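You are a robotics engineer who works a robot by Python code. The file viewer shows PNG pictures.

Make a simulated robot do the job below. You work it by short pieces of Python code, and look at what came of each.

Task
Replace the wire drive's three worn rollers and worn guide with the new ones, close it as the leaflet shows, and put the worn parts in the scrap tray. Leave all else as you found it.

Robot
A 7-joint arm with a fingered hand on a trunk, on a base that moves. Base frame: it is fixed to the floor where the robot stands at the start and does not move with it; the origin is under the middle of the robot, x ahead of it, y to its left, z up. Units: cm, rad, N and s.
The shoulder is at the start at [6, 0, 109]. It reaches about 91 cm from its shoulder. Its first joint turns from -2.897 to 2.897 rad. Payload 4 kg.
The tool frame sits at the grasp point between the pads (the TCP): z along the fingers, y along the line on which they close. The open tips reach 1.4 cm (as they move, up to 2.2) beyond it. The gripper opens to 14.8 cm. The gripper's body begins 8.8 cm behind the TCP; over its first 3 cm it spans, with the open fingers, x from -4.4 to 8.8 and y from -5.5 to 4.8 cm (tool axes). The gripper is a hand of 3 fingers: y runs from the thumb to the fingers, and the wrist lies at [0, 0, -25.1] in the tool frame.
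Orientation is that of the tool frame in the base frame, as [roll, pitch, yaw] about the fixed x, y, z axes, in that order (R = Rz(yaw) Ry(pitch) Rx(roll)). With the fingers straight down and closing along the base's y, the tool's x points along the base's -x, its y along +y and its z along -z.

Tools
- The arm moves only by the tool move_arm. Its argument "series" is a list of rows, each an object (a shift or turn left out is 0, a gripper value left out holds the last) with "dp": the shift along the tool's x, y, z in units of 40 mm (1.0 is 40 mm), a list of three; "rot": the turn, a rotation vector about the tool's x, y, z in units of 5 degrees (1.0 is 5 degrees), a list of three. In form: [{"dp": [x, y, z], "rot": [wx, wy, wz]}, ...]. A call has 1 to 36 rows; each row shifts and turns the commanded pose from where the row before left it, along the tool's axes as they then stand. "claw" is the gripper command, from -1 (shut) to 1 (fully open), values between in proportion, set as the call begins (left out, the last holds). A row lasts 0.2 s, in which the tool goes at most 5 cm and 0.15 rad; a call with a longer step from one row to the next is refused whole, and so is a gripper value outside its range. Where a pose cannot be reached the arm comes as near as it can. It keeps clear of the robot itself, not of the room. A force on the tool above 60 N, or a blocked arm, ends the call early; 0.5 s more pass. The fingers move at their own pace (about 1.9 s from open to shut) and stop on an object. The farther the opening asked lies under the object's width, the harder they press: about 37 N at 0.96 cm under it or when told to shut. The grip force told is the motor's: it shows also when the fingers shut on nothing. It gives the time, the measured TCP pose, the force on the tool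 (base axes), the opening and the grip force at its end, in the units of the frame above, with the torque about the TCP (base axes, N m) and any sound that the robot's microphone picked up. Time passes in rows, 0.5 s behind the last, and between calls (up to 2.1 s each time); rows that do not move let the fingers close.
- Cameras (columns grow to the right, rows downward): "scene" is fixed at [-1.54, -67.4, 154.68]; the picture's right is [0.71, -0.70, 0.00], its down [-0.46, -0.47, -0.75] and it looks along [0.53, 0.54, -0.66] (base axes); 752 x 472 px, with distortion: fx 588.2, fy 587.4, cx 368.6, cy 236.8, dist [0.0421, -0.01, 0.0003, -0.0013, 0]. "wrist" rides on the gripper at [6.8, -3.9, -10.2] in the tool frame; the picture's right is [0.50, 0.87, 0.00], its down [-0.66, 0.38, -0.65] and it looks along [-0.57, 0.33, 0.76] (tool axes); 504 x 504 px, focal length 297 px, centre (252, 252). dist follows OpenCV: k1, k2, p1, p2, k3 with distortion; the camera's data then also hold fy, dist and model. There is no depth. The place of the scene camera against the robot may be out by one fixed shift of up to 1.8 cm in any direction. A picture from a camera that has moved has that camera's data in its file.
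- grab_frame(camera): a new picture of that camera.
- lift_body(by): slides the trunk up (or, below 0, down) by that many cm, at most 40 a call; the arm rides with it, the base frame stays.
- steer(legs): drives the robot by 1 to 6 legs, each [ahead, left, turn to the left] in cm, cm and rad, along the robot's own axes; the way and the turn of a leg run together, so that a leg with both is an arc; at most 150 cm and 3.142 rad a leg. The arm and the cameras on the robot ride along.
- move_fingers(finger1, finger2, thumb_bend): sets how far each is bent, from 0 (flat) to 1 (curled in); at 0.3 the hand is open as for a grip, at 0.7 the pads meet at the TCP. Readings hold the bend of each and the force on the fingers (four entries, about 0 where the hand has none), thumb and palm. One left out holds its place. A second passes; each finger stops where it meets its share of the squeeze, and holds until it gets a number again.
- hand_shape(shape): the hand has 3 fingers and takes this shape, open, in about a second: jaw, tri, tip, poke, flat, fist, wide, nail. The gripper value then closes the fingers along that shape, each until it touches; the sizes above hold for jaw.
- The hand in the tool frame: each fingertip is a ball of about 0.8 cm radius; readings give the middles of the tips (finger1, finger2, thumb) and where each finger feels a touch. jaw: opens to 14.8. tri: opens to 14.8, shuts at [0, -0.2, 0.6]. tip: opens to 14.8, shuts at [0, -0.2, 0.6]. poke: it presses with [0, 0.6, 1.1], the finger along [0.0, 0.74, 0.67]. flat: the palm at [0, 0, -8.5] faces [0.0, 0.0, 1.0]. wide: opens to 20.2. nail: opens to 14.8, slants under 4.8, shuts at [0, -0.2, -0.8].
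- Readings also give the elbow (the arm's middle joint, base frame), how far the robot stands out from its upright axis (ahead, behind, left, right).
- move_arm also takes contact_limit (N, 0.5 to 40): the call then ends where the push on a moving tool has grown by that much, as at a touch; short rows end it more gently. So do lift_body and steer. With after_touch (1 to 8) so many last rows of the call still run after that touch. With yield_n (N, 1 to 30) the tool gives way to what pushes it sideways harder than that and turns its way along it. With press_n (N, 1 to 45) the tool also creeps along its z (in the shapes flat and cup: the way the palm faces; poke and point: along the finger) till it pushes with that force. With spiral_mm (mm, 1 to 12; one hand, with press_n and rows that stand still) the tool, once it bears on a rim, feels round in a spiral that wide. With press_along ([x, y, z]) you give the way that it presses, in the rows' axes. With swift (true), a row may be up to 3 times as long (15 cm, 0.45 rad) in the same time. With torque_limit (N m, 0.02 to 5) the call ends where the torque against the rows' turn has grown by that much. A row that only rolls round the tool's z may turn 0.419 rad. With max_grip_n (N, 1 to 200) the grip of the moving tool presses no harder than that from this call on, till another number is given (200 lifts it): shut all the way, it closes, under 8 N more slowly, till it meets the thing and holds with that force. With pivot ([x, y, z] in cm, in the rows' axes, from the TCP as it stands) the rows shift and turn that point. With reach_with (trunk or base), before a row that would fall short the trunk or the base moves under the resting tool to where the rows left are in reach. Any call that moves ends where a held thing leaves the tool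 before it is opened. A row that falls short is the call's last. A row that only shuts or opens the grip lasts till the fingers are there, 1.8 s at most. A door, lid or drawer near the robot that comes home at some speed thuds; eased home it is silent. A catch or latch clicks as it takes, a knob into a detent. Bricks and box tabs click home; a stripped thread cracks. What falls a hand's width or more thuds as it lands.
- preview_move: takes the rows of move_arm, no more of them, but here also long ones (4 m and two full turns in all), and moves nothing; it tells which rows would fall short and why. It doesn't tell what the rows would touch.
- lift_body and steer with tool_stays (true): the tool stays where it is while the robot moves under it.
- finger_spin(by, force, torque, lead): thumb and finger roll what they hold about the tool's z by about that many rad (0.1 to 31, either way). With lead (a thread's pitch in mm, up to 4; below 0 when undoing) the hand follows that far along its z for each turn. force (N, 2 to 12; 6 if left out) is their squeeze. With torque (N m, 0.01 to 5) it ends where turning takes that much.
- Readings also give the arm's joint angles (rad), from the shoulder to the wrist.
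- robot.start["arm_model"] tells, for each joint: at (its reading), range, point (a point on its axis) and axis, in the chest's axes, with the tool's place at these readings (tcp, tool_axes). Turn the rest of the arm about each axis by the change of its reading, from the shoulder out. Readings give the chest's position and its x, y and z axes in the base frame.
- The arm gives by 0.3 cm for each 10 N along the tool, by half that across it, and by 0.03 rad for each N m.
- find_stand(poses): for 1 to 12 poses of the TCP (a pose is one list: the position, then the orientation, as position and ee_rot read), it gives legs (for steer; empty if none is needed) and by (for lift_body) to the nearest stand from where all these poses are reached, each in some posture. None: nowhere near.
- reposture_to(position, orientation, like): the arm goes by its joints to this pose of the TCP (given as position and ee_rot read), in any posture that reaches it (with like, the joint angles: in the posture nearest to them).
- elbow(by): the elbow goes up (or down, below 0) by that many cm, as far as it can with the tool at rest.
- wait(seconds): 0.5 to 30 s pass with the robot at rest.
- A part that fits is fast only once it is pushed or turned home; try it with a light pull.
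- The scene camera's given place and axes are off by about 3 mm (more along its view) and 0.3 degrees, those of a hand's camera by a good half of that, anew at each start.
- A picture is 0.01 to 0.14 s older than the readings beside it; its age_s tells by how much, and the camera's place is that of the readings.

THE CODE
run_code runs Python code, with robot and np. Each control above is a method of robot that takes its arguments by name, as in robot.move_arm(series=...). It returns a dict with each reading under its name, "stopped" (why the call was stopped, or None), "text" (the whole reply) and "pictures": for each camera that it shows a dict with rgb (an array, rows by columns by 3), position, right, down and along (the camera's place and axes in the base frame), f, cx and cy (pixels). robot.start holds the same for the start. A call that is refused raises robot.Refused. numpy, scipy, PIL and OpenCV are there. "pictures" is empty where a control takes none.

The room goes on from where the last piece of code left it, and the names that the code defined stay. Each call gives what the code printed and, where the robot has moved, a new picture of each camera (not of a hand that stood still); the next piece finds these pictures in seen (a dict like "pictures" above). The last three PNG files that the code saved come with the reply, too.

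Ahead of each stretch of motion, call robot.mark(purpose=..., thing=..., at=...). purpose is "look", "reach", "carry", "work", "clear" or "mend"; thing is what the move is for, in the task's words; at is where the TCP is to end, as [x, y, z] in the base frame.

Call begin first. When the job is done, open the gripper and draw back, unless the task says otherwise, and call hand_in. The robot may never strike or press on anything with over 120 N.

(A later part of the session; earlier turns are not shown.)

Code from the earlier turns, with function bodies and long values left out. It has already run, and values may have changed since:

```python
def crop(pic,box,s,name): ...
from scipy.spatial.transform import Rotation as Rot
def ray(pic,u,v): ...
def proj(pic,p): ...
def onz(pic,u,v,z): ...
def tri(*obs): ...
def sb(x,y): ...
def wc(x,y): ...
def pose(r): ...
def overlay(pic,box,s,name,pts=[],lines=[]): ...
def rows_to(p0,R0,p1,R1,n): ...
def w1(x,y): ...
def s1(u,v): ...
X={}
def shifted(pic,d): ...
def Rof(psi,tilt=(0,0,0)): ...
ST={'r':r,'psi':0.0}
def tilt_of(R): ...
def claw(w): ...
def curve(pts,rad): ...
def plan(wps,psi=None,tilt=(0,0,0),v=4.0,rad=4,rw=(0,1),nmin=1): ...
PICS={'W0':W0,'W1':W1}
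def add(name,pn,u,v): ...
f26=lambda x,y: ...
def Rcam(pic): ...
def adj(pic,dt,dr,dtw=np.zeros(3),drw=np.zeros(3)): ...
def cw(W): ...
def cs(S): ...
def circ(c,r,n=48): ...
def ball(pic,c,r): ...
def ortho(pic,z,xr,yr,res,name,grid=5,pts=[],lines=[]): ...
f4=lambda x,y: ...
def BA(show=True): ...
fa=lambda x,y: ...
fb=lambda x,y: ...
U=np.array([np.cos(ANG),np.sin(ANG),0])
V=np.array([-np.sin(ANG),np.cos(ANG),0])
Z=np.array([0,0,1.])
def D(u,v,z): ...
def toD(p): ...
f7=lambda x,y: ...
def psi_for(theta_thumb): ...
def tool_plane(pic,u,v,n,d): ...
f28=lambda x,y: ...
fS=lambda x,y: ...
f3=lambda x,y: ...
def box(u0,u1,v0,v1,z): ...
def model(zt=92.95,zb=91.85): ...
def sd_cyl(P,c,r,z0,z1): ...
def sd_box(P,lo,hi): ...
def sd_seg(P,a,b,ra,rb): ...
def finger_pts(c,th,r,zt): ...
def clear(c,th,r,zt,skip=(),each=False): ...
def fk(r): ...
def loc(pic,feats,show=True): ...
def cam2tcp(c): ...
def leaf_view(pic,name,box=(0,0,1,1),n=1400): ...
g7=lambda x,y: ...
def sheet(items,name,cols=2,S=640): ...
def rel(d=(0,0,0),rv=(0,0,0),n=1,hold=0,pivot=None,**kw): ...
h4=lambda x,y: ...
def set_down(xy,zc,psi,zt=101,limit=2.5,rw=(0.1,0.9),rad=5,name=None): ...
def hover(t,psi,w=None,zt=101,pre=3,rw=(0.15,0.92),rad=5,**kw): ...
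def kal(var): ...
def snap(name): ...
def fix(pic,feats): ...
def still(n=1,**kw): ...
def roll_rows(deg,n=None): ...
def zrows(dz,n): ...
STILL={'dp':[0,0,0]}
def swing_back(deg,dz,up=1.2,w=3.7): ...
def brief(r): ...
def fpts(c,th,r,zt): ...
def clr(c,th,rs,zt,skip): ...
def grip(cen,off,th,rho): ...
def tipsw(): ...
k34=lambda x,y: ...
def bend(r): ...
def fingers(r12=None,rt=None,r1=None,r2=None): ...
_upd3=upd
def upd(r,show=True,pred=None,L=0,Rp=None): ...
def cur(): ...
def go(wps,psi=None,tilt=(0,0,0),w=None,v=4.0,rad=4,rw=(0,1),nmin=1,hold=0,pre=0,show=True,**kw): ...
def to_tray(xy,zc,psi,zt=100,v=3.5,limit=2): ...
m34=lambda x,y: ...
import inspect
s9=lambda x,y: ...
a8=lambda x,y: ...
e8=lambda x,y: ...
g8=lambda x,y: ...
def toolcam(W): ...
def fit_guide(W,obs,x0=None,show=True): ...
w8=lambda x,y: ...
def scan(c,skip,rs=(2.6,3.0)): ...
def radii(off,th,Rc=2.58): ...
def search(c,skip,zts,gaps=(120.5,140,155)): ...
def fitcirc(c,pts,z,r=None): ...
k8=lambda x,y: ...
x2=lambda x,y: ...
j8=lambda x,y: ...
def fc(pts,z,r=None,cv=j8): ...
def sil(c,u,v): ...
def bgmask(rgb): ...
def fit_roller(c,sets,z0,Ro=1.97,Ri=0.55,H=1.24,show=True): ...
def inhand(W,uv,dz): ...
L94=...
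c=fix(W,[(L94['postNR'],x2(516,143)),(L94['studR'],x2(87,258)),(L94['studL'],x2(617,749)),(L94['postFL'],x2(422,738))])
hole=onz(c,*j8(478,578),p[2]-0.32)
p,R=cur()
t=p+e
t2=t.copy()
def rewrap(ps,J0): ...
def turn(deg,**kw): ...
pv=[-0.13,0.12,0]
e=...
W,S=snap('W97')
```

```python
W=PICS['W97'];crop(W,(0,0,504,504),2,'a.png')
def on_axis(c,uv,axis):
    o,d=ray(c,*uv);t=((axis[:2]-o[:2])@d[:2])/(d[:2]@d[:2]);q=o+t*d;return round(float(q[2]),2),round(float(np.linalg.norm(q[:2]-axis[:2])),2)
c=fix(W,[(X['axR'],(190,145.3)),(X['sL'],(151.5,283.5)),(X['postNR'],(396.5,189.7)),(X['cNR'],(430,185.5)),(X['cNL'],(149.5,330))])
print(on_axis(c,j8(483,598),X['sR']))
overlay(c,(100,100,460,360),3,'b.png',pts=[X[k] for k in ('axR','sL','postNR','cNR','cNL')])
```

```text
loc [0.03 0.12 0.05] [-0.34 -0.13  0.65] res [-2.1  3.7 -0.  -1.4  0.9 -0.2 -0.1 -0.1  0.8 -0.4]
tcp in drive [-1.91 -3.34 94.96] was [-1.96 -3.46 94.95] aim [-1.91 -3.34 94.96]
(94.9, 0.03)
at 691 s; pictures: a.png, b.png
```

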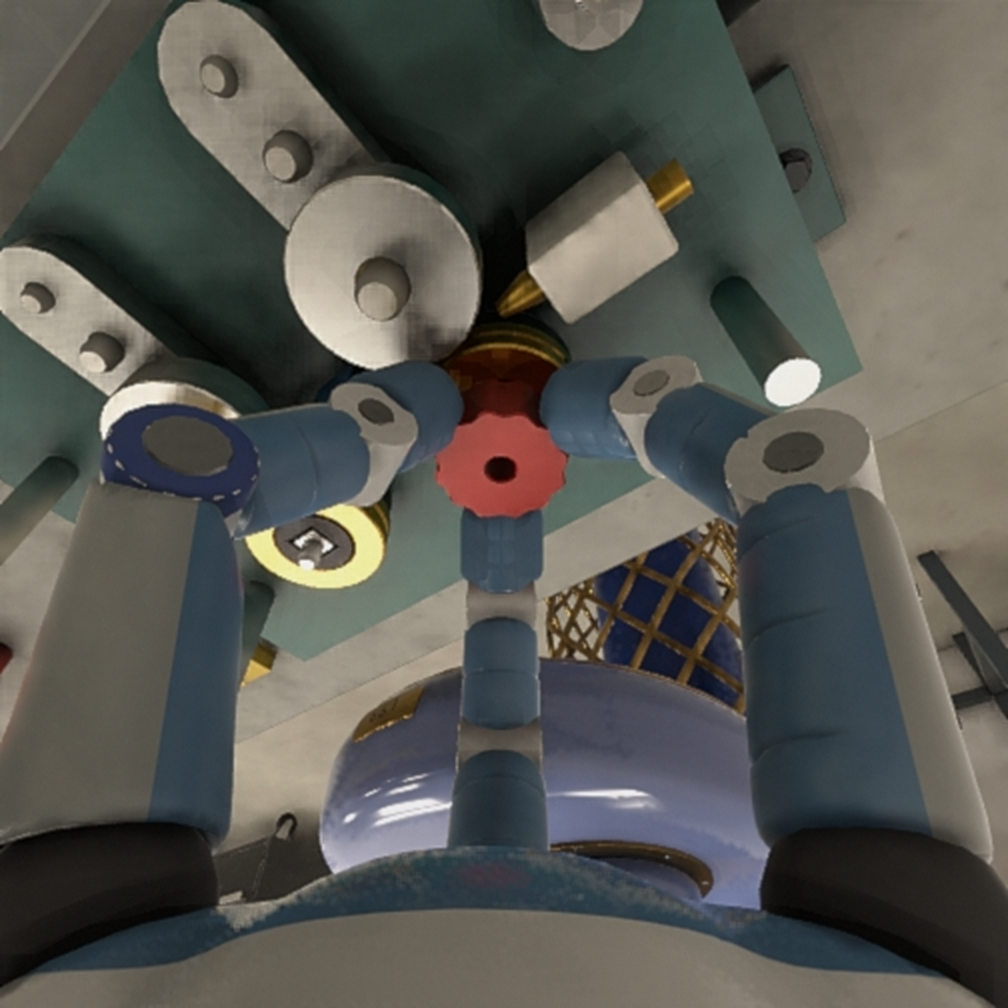

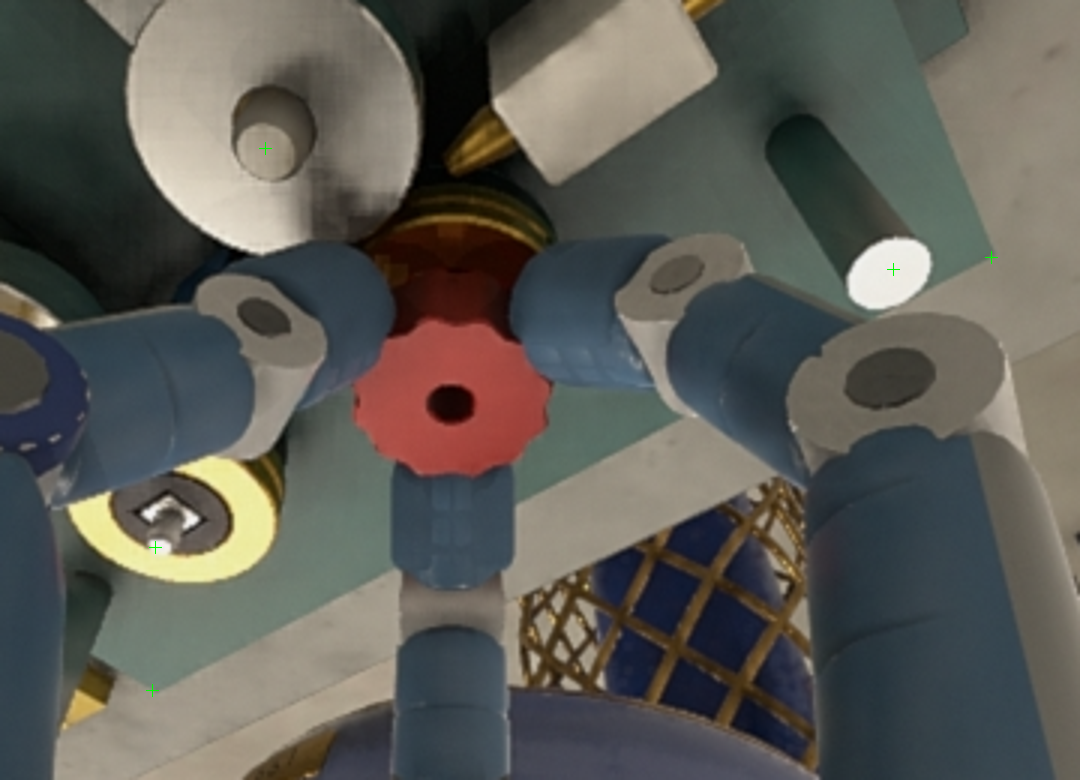

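```python
def back(deg,target,up=0.0,w=3.7):
    """open, (lift), roll back by deg, end at target"""
    ps=ST['psi'];J0=ST['r']['joint angles'][6];p,R=cur();d=np.array(target)-p
    R2=R@Rot.from_euler('z',deg,degrees=True).as_matrix()
    lev=Rot.from_matrix(Rof(ps+deg)@R2.T).as_rotvec();lev[2]=0
    first=np.array([d[0],d[1],max(d[2],0)+up]);n1=2 if up else 1
    rows=[STILL]*2+[{'dp':(R.T@first/n1/4).tolist(),'rot':(np.degrees(R.T@lev)/n1/5).tolist()}]*n1+roll_rows(deg)
    rest=d[2]-first[2]
    if abs(rest)>0.01: rows+=zrows(rest,3 if up else 1)
    r=robot.move_arm(series=rows,claw=claw(w));upd(r,False,np.array(target),0,Rot.from_rotvec(lev).as_matrix()@R2);rewrap(ps,J0);brief(r);return r
def stroke(deg,wc,limit,grip=12,**kw):
    ps=ST['psi'];J0=ST['r']['joint angles'][6];p,R=cur()
    r=robot.move_arm(series=[STILL]*3+roll_rows(deg),claw=claw(wc),max_grip_n=grip,torque_limit=limit,**kw)
    upd(r,False,None if 'press_n' in kw else p);rewrap(ps,J0);brief(r);return r
AX=D(-2.07,-3.38,0)
r=back(-300,AX+95.22*Z)
W,S=snap('W98');crop(W,(190,160,310,280),8,'a.png')
r=stroke(300,1.9,0.15,press_n=2)
W,S=snap('W99');crop(W,(190,160,310,280),8,'b.png');crop(W,(0,0,504,504),2,'c.png')
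```

```text
t 696.9 [-2.01 -3.63 95.22] psi -50 F [-0.2, -1.1, -0.2] Mz 0.0 w 3.67 ff [0.0, 0.0, 0.0, 0.0, 0.0, 0.1] None []
t 702.5 [-2.03 -3.52 94.95] psi 250 F [0.5, 2.6, 0.1] Mz 0.05 w 2.6 ff [9.3, 10.7, 0.1, 0.1, 10.6, 0.0] None []
at 703 s; pictures: scene, wrist, a.png, b.png, c.png
```

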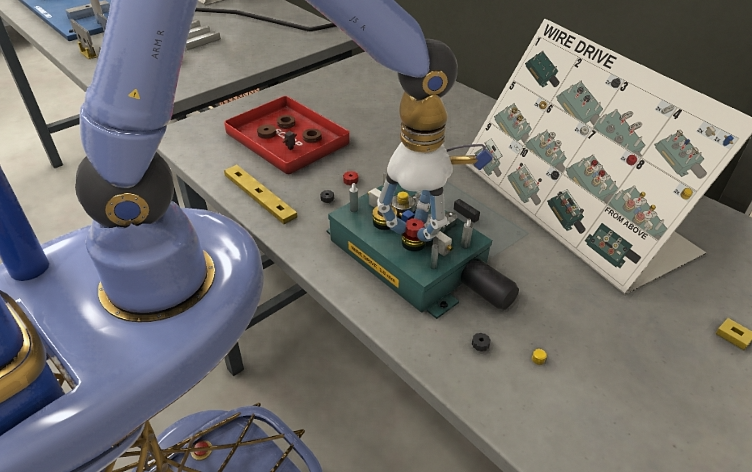

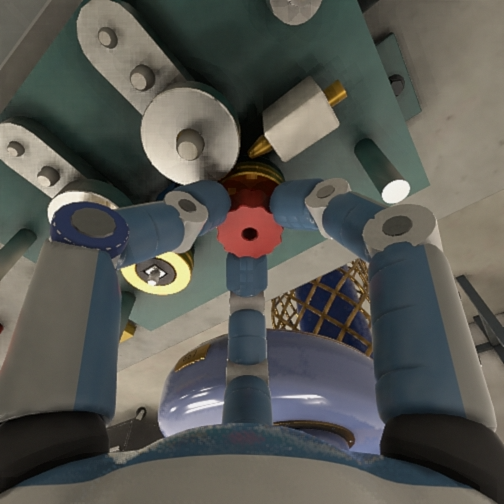

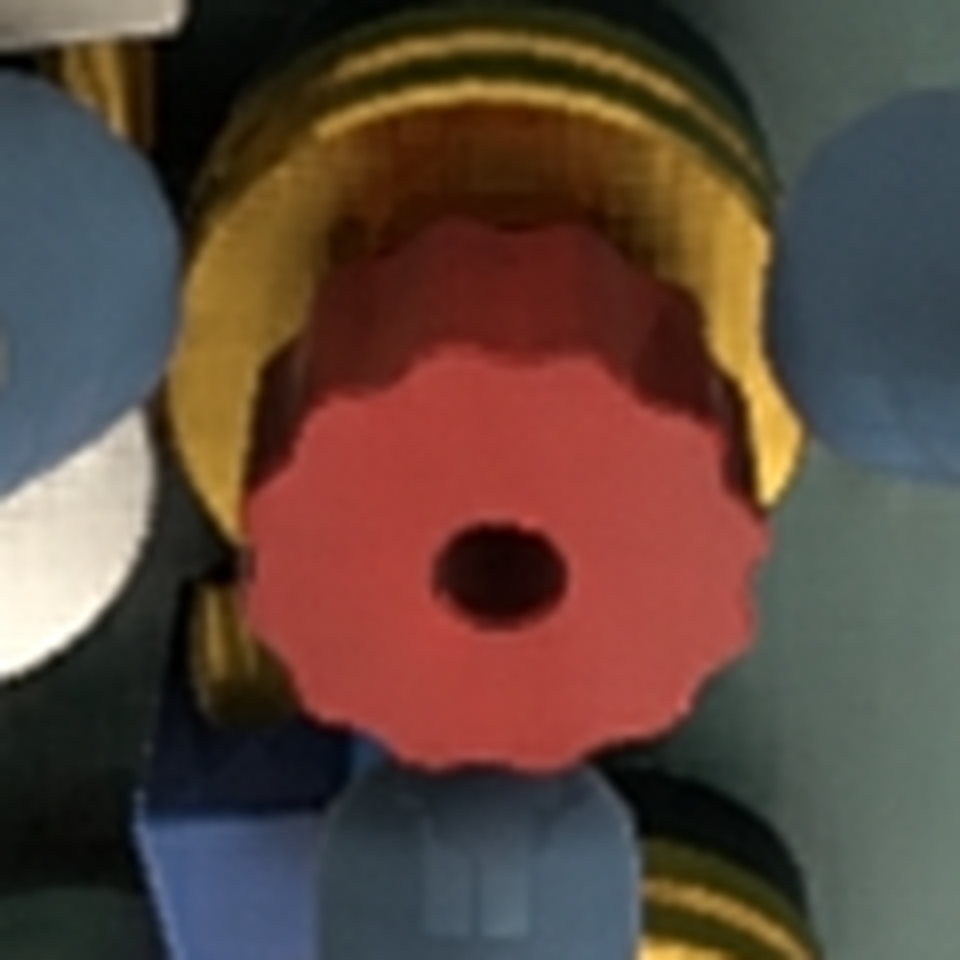

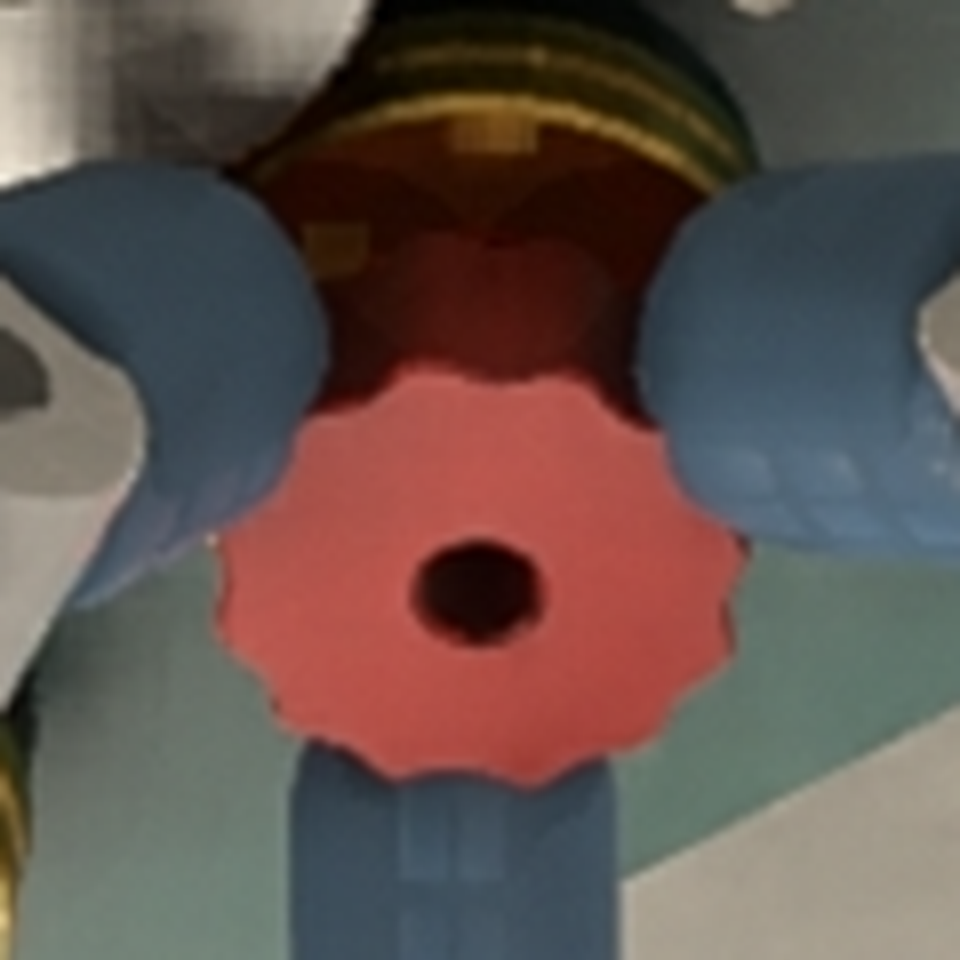

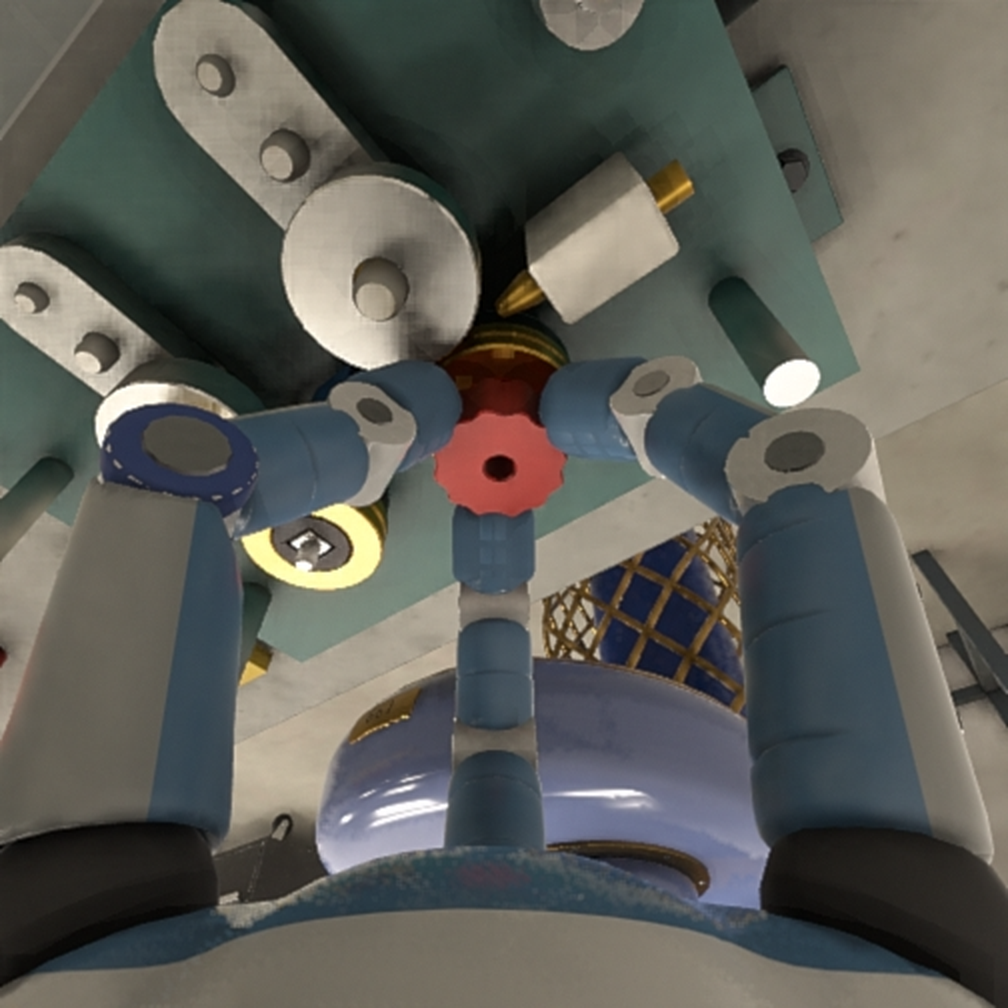

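```python
for i,z in enumerate([95.15,95.07,95.0,94.93,94.9]):
    r=back(-50-ST['psi'],D(-2.07,-3.36,z))
    if r['stopped']: break
    r=stroke(305,1.9,0.15)
    if r['stopped']: break
print(r['text'])
W,S=snap('W100');crop(W,(190,160,310,280),8,'b.png');crop(W,(0,0,504,504),2,'c.png')
```

```text
t 707.5 [-2.1  -3.42 94.89] psi -50 F [0.3, 0.2, 0.5] Mz 0.01 w 3.83 ff [0.0, 0.0, 0.1, 0.0, 0.0, 0.0] None []
t 713.0 [-2.11 -3.46 94.88] psi 255 F [-0.7, 0.4, 0.5] Mz 0.04 w 2.65 ff [9.4, 10.0, 0.0, 0.1, 9.3, 0.0] None []
t 718.4 [-2.07 -3.32 95.23] psi -50 F [0.4, 0.8, 0.0] Mz 0.0 w 3.68 ff [0.0, 0.1, 0.0, 0.1, 0.1, 0.0] None []
t 723.5 [-2.18 -3.36 95.07] psi 255 F [-2.5, 0.7, 0.4] Mz 0.03 w 2.62 ff [9.7, 10.9, 0.1, 0.2, 8.4, 0.0] None []
t 728.7 [-2.09 -3.44 95.04] psi -50 F [-0.1, 0.4, -0.3] Mz 0.02 w 3.69 ff [0.1, 0.0, 0.0, 0.0, 0.0, 0.0] None []
t 733.5 [-2.09 -3.44 94.93] psi 255 F [-1.2, 2.1, 0.0] Mz 0.08 w 2.49 ff [9.8, 10.1, 0.0, 0.0, 9.0, 0.0] None []
t 738.7 [-2.07 -3.48 94.94] psi -50 F [0.7, 0.0, 0.4] Mz -0.06 w 3.72 ff [0.1, 0.1, 0.0, 0.0, 0.0, 0.1] None []
t 741.7 [-2.24 -3.28 94.86] psi 13 F [-3.3, -1.3, -0.6] Mz 0.32 w 2.73 ff [11.8, 13.6, 0.0, 0.0, 10.0, 0.0] stopped in row 8: the torque grew by the amount asked; the commanded pose is now the measured one []
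t: 741.7
position: [51.96, -22.89, 94.88]
ee_rot: [3.141, -0.001, 2.907]
force: [-3.3, -1.3, -0.6]
moment: [0.0, 0.0, 0.32]
gripper_width: 2.73
finger_force: 12.1
shape: tip
bend: [0.66, 0.64, 0.62]
finger forces: [11.8, 13.6, 0.0, 0.0, 10.0, 0.0]
fingertips: [[1.8, 0.32, 0.38], [-1.38, 1.45, 0.5], [-0.08, -2.13, 0.55]]
touch: [[1.31, 0.31, 0.35], [-1.1, 1.06, 0.48], [-0.04, -1.39, 0.56]]
joint angles: [1.054, 0.326, 0.59, 2.07, -0.248, 0.815, -1.658]
elbow: [27.52, -14.24, 139.59]
joints allow a turn about the tool's z of: [5.934, -2.094]
trunk travel left (down, up): [-52.2, 6.8]
robot x, y, heading: [13.22, -2.82, -0.001]
stands out: [44.9, 32.4, 30.5, 29.5]
chest position: [12.99, -3.1, 108.67]
chest axes: [[1.0, -0.0032, 0.0003], [0.0032, 1.0, 0.0], [-0.0003, 0.0, 1.0]]
stopped in row 8: the torque grew by the amount asked; the commanded pose is now the measured one
at 742 s; pictures: scene, wrist, b.png, c.png
```

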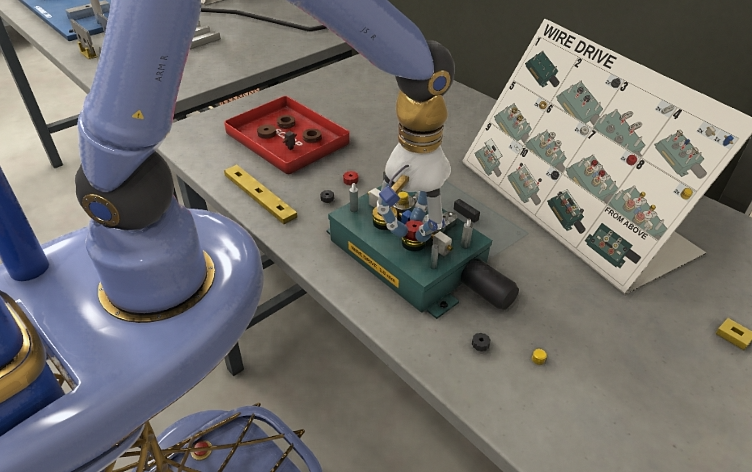

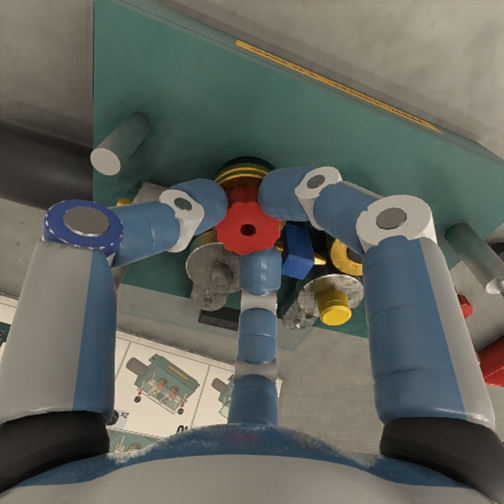

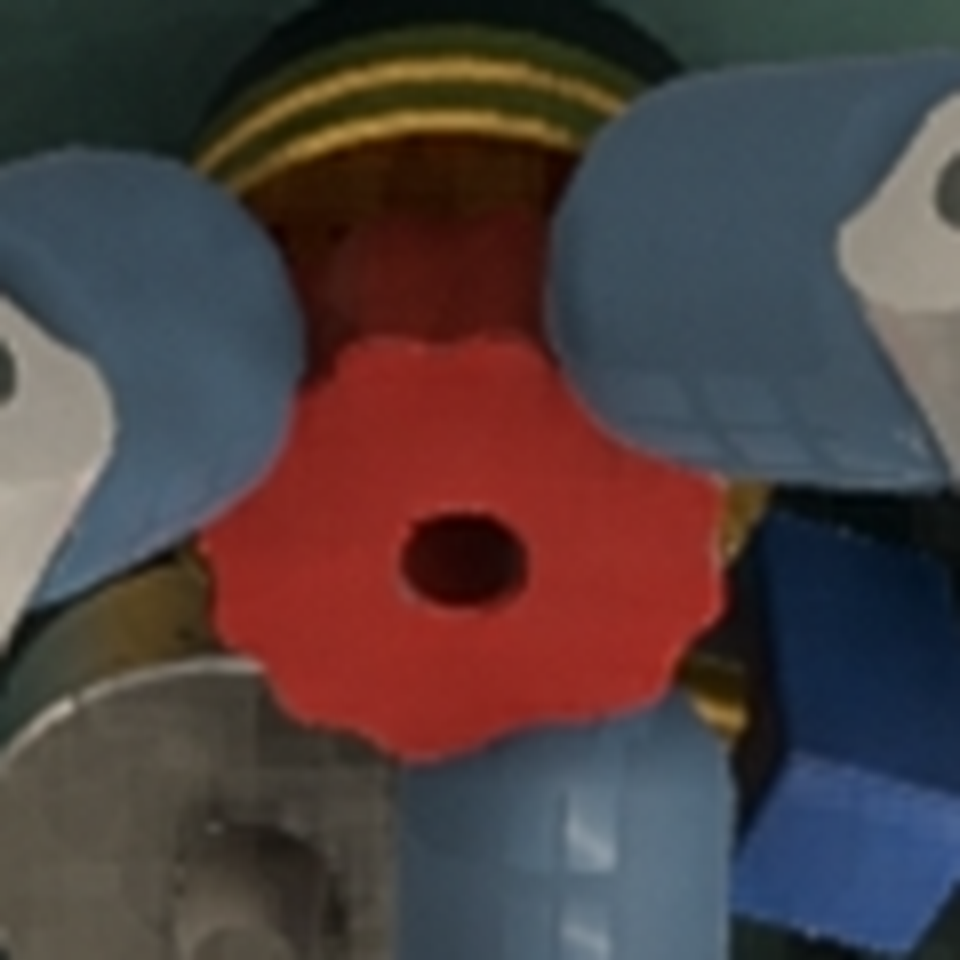

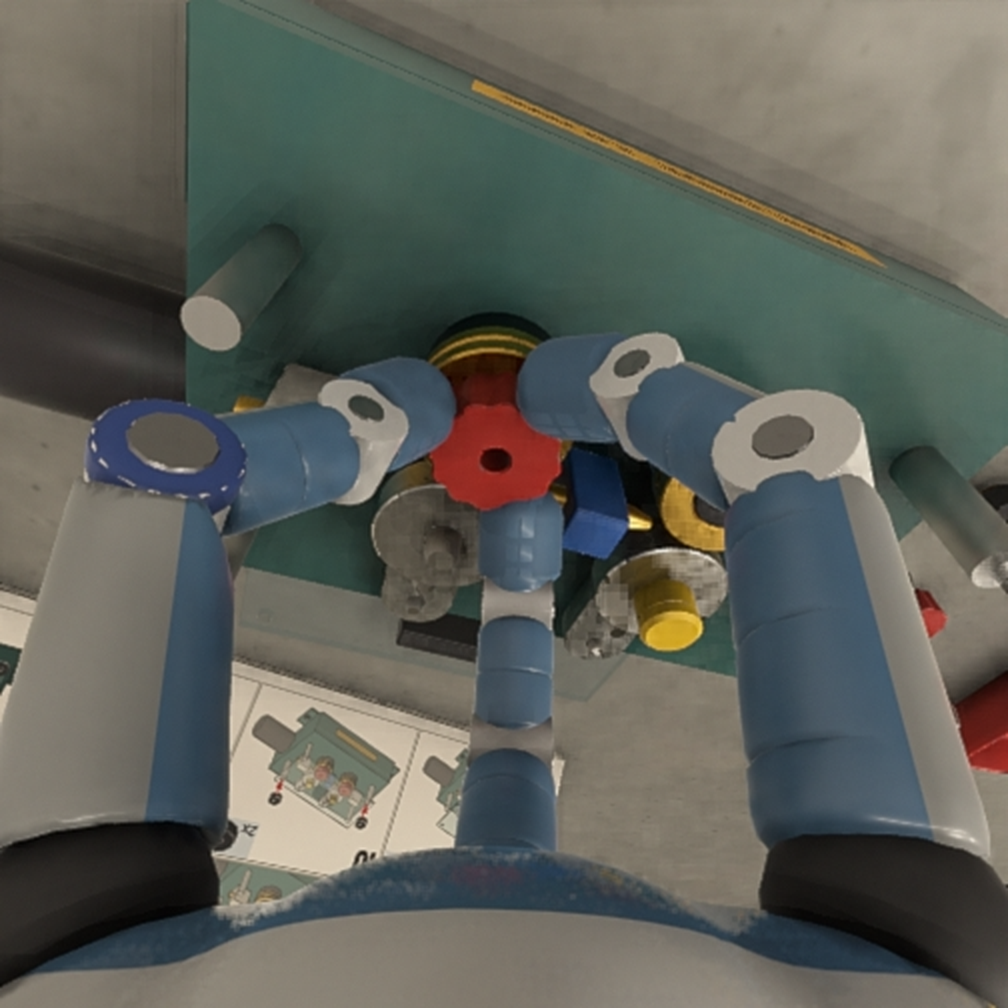

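```python
W=PICS['W100']
c,_=loc(W,[(X['postNR'],x2(210,322)),(X['yelL'],x2(671,630)),(X['axR'],j8(240,965))]);print(on_axis(c,j8(464,560),X['sR']))
K2=np.array([62,1.9,86.27]);t=K2+2.7*Z
robot.mark(purpose='reach',thing='left red knob',at=(K2+0.35*Z).tolist())
r=hover(t,-22,w=3.9,zt=100.5,pre=2,rad=4,v=4)
W,S=snap('W101');overlay(cw(W),(130,120,380,320),4,'b.png',lines=[circ(K2,1.5),circ(K2,0.3)]);print(cam2tcp(cw(W))[0]);crop(S,(360,170,500,280),7,'c.png')
```

```text
loc [ 0.01 -0.04 -0.01] [ 0.01  0.   -0.04] res [-0.2 -0.2 -0.9  0.1  1.7  0.1]
(94.49, 0.02)
t 745.8 p [62.23, 1.67, 88.92] psi -21.7 tilt [-0.3  0.2] F [0.4, 0.0, 0.0] M [-0.03, -0.01, 0.01] w 3.83 gf 0.0 ff [0.0, 0.0, 0.0, 0.1, 0.1, 0.0] 
  tips [[2.4, 1.36, 0.59], [-2.36, 1.37, 0.56], [0.01, -2.76, 0.62]] bend [0.59, 0.6, 0.6] J [0.438, 0.623, 0.703, 1.925, -0.559, 0.799, -1.377] stop None ["joints allow a turn about the tool's z of: [5.76, -2.094]"]
  in drive [ 6.7  21.84 88.9 ]
[62.40598299  1.6939589  88.85775319]
at 746 s; pictures: scene, wrist, b.png, c.png
```

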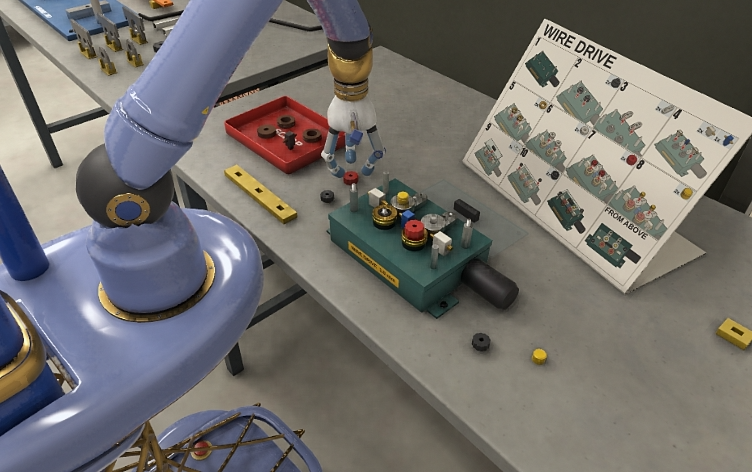

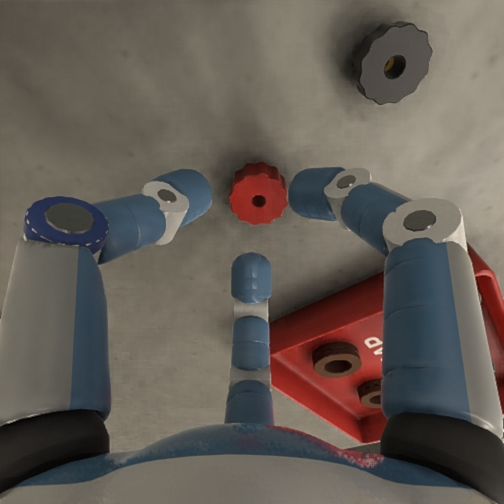

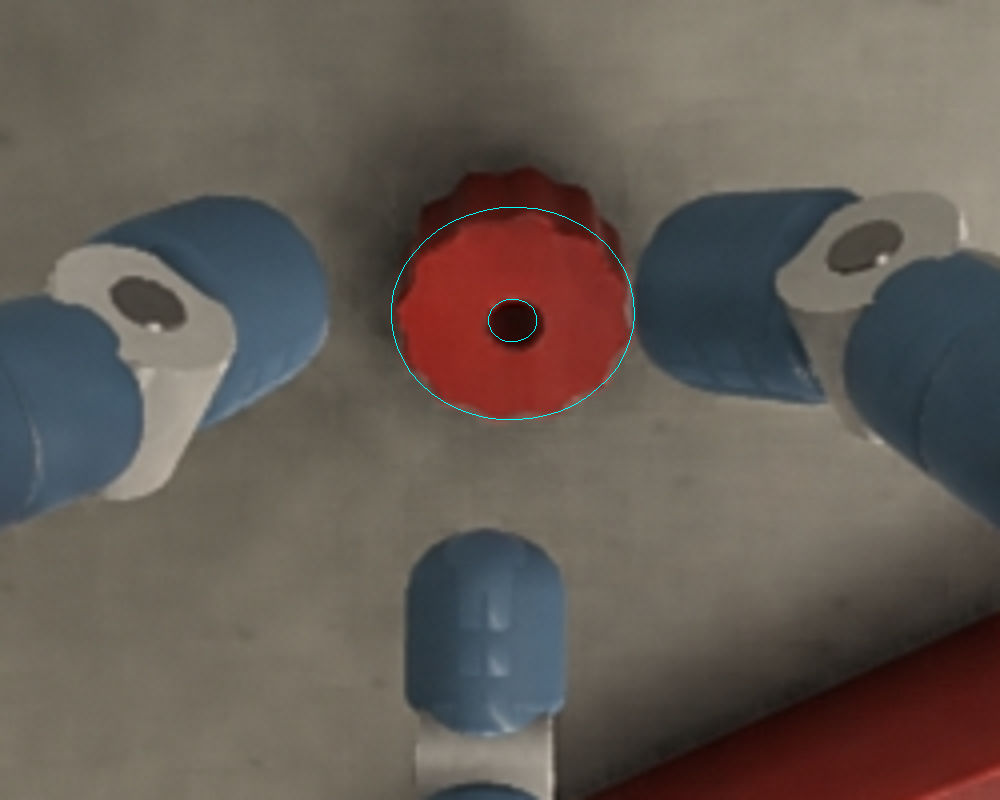

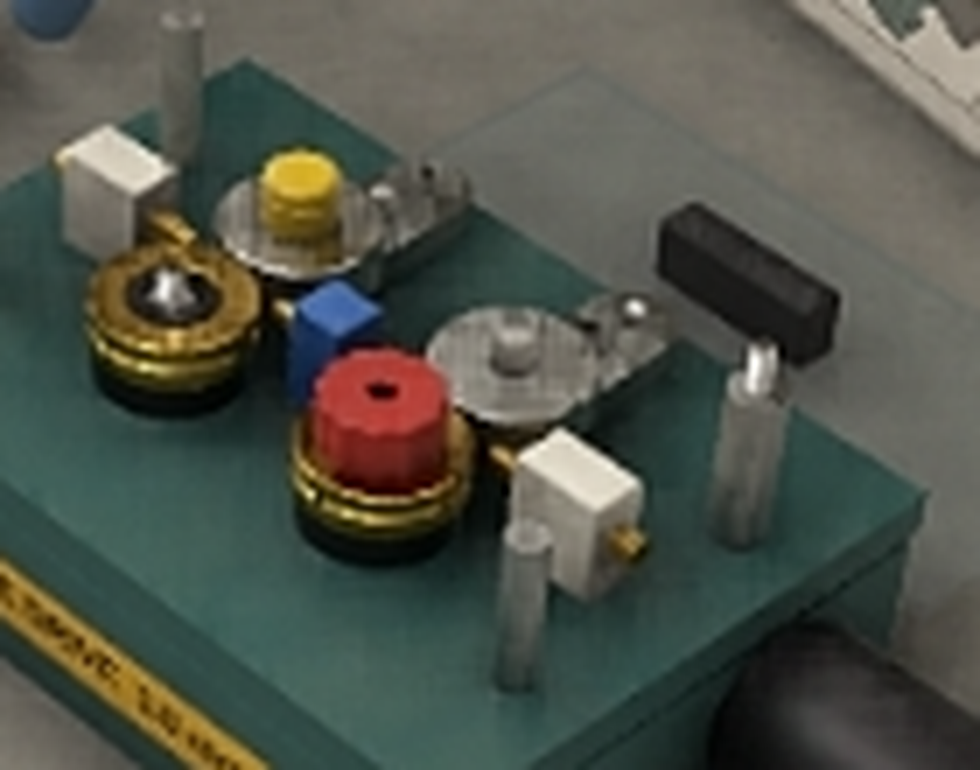

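```python
p,R=cur();off=inhand(PICS['W101'],f4(516,324),p[2]-86.27);print(p,off)
t=np.array([p[0]+off[0],p[1]+off[1],86.62])
r=go([[t[0],t[1],88.0],t],psi=-22,v=0.7,rad=0.4,contact_limit=3)
if not r['stopped']:
    r=still(5,claw=claw(1.9),max_grip_n=12)
    W,S=snap('W102');crop(W,(190,160,310,280),8,'c.png');print(cam2tcp(cw(W))[0])
    if min(r['finger forces'][0],r['finger forces'][1],r['finger forces'][4])>4 and 2.2<r['gripper_width']<3.1:
        robot.mark(purpose='carry',thing='left red knob',at=D(-2.08,3.41,95.3).tolist())
        r=hover(D(-2.08,3.35,98.6),-57,zt=100.5,pre=0,rad=3,v=3.2)
        W,S=snap('W103');crop(W,(0,0,504,504),2,'a.png');crop(W,(190,160,310,280),8,'b.png')
```

```text
[62.20522901  1.75450029 88.90616051] [-0.3920028   0.29191141 -2.63616051]
t 747.4 p [61.87, 1.95, 86.64] psi -21.7 tilt [-0.3  0.1] F [0.5, 0.2, -0.1] M [0.02, 0.01, 0.05] w 3.83 gf 0.1 ff [0.0, 0.1, 0.1, 0.0, 0.0, 0.0] 
  tips [[2.4, 1.36, 0.59], [-2.36, 1.37, 0.56], [0.01, -2.76, 0.62]] bend [0.59, 0.6, 0.6] J [0.405, 0.654, 0.667, 1.951, -0.597, 0.742, -1.335] stop None ["joints allow a turn about the tool's z of: [5.76, -2.094]"]
  in drive [ 6.29 22.11 86.65]
t 749.5 p [61.89, 1.96, 86.62] psi -21.7 tilt [-0.3  0.1] F [-1.2, -0.8, 0.8] M [0.02, 0.01, 0.04] w 2.55 gf 11.5 ff [9.0, 8.4, 0.0, 0.0, 8.6, 0.1] 
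  tips [[1.51, 0.9, 0.48], [-1.72, 1.02, 0.55], [-0.01, -2.03, 0.53]] bend [0.65, 0.64, 0.63] J [0.405, 0.656, 0.665, 1.951, -0.597, 0.742, -1.335] stop None ['mean force: [-0.03, -0.18, 0.07]', 'touch: [[1.13, 0.65, 0.5], [-1.36, 0.67, 0.53], [0.02, -1.58, 0.49]]', "joints allow a turn about the tool's z of: [5.76, -2.094]"]
[61.98425104  1.99854861 86.60082401]
t 752.6 p [52.31, -16.21, 98.55] psi -56.9 tilt [ 0.2 -0.1] F [-0.2, 0.9, -0.4] M [0.0, 0.01, 0.0] w 2.55 gf 12.6 ff [9.9, 9.7, 0.0, 0.1, 9.9, 0.0] 
  tips [[1.51, 0.9, 0.48], [-1.72, 1.02, 0.55], [-0.01, -2.03, 0.53]] bend [0.65, 0.64, 0.63] J [1.299, 0.251, 1.026, 2.119, -0.269, 0.908, -2.686] stop None ['touch: [[1.1, 0.7, 0.5], [-1.32, 0.79, 0.46], [-0.05, -1.44, 0.48]]', "joints allow a turn about the tool's z of: [5.934, -1.222]"]
  in drive [-2.25  3.4  98.55]
at 753 s; pictures: scene, wrist, c.png, a.png, b.png
```

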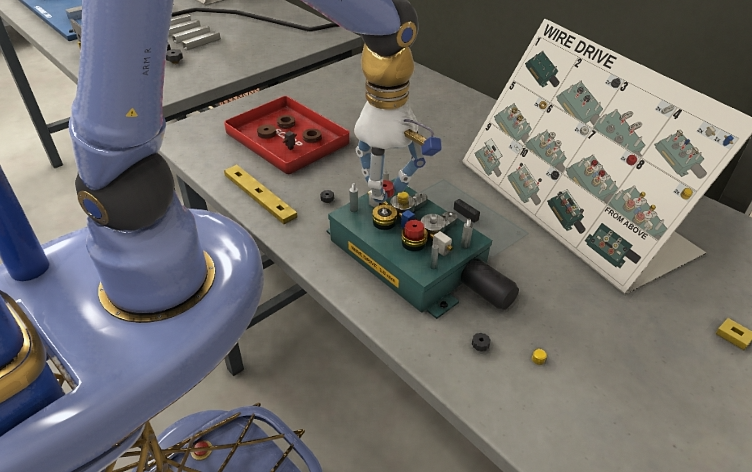

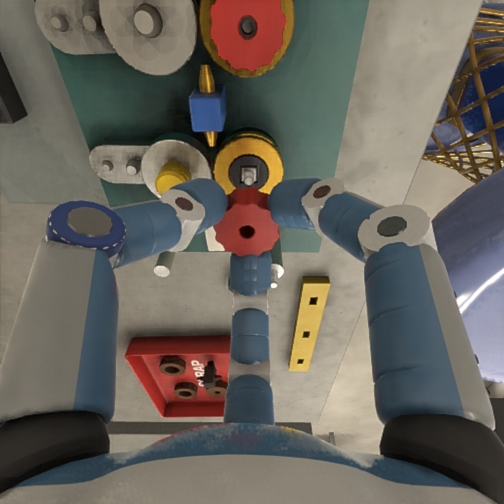

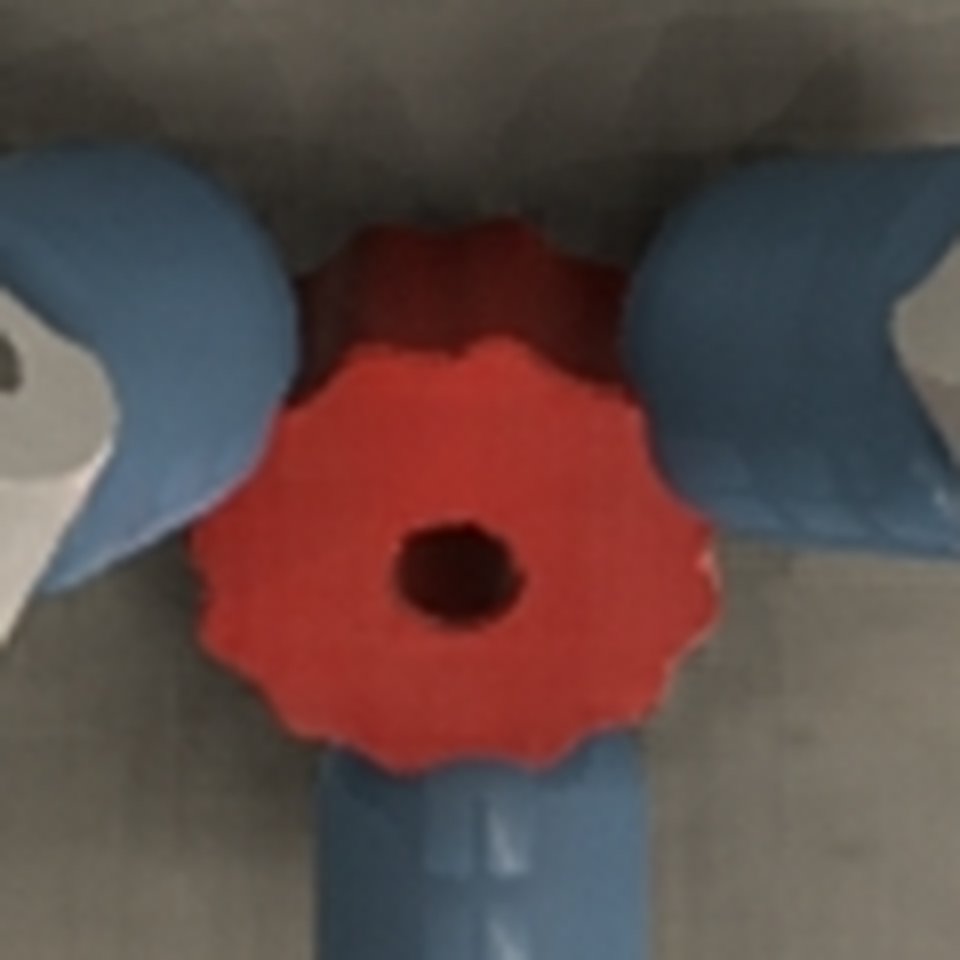

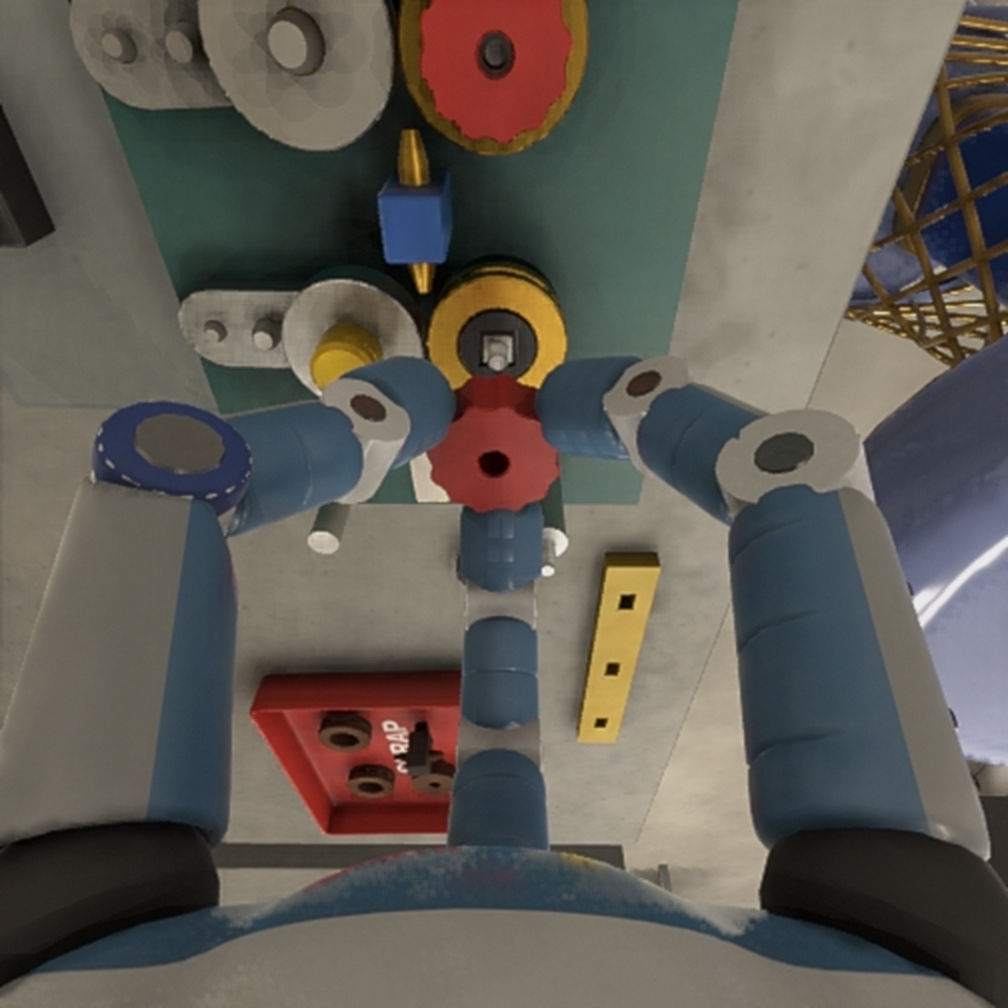

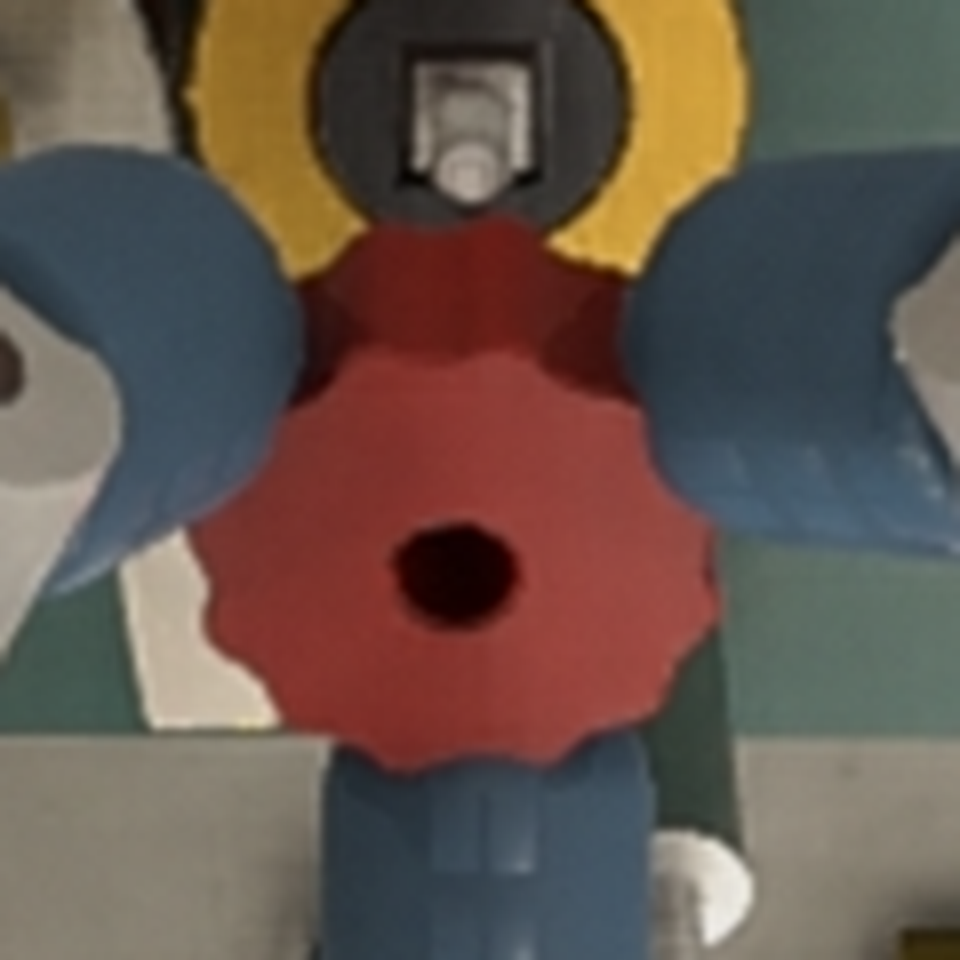

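```python
W=PICS['W103']
ft=[('sL',j8(466,174)),('axR',x2(291,42)),('kR',x2(495,54)),('postFL',x2(323,542)),('studL',x2(547,570))]
c=fix(W,[(X[k],uv) for k,uv in ft]);L103={k:onz(c,*uv,X[k][2]) for k,uv in ft}
p,R=cam2tcp(c);hole=onz(c,*j8(458,576),p[2]-0.30);e=L103['sL']-hole;e[2]=0;print('hole',toD(hole).round(2),'stud',toD(L103['sL']).round(2))
p,R=cur();t=p+e;t[2]=95.95
r=go([t],psi=-57,v=0.8,contact_limit=2.5)
W,S=snap('W104');crop(W,(0,0,504,504),2,'a.png');crop(W,(190,160,310,280),8,'b.png')
```

```text
loc [-0.01  0.06  0.04] [-0.04 -0.02  0.25] res [ 0.4  0.  -0.8  3.   0.4 -0.8 -0.5 -0.6  0.5 -0. ]
tcp in drive [-2.12  3.42 98.59] was [-2.19  3.38 98.55] aim [-2.11  3.4  98.59]
hole [-2.07  3.58 98.29] stud [-2.05  3.42 93.94]
t 754.2 p [52.36, -16.45, 95.84] psi -56.9 tilt [ 0.1 -0. ] F [0.0, -0.2, -0.2] M [0.0, 0.0, 0.0] w 2.55 gf 12.3 ff [10.1, 9.7, 0.0, 0.1, 9.9, 0.1] 
  tips [[1.51, 0.9, 0.48], [-1.72, 1.02, 0.55], [-0.01, -2.03, 0.53]] bend [0.65, 0.64, 0.63] J [1.239, 0.316, 0.974, 2.15, -0.351, 0.84, -2.618] stop None ['touch: [[1.12, 0.68, 0.53], [-1.34, 0.84, 0.44], [0.02, -1.45, 0.55]]', "joints allow a turn about the tool's z of: [5.934, -1.047]"]
  in drive [-2.17  3.19 95.85]
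at 754 s; pictures: scene, wrist, a.png, b.png
```

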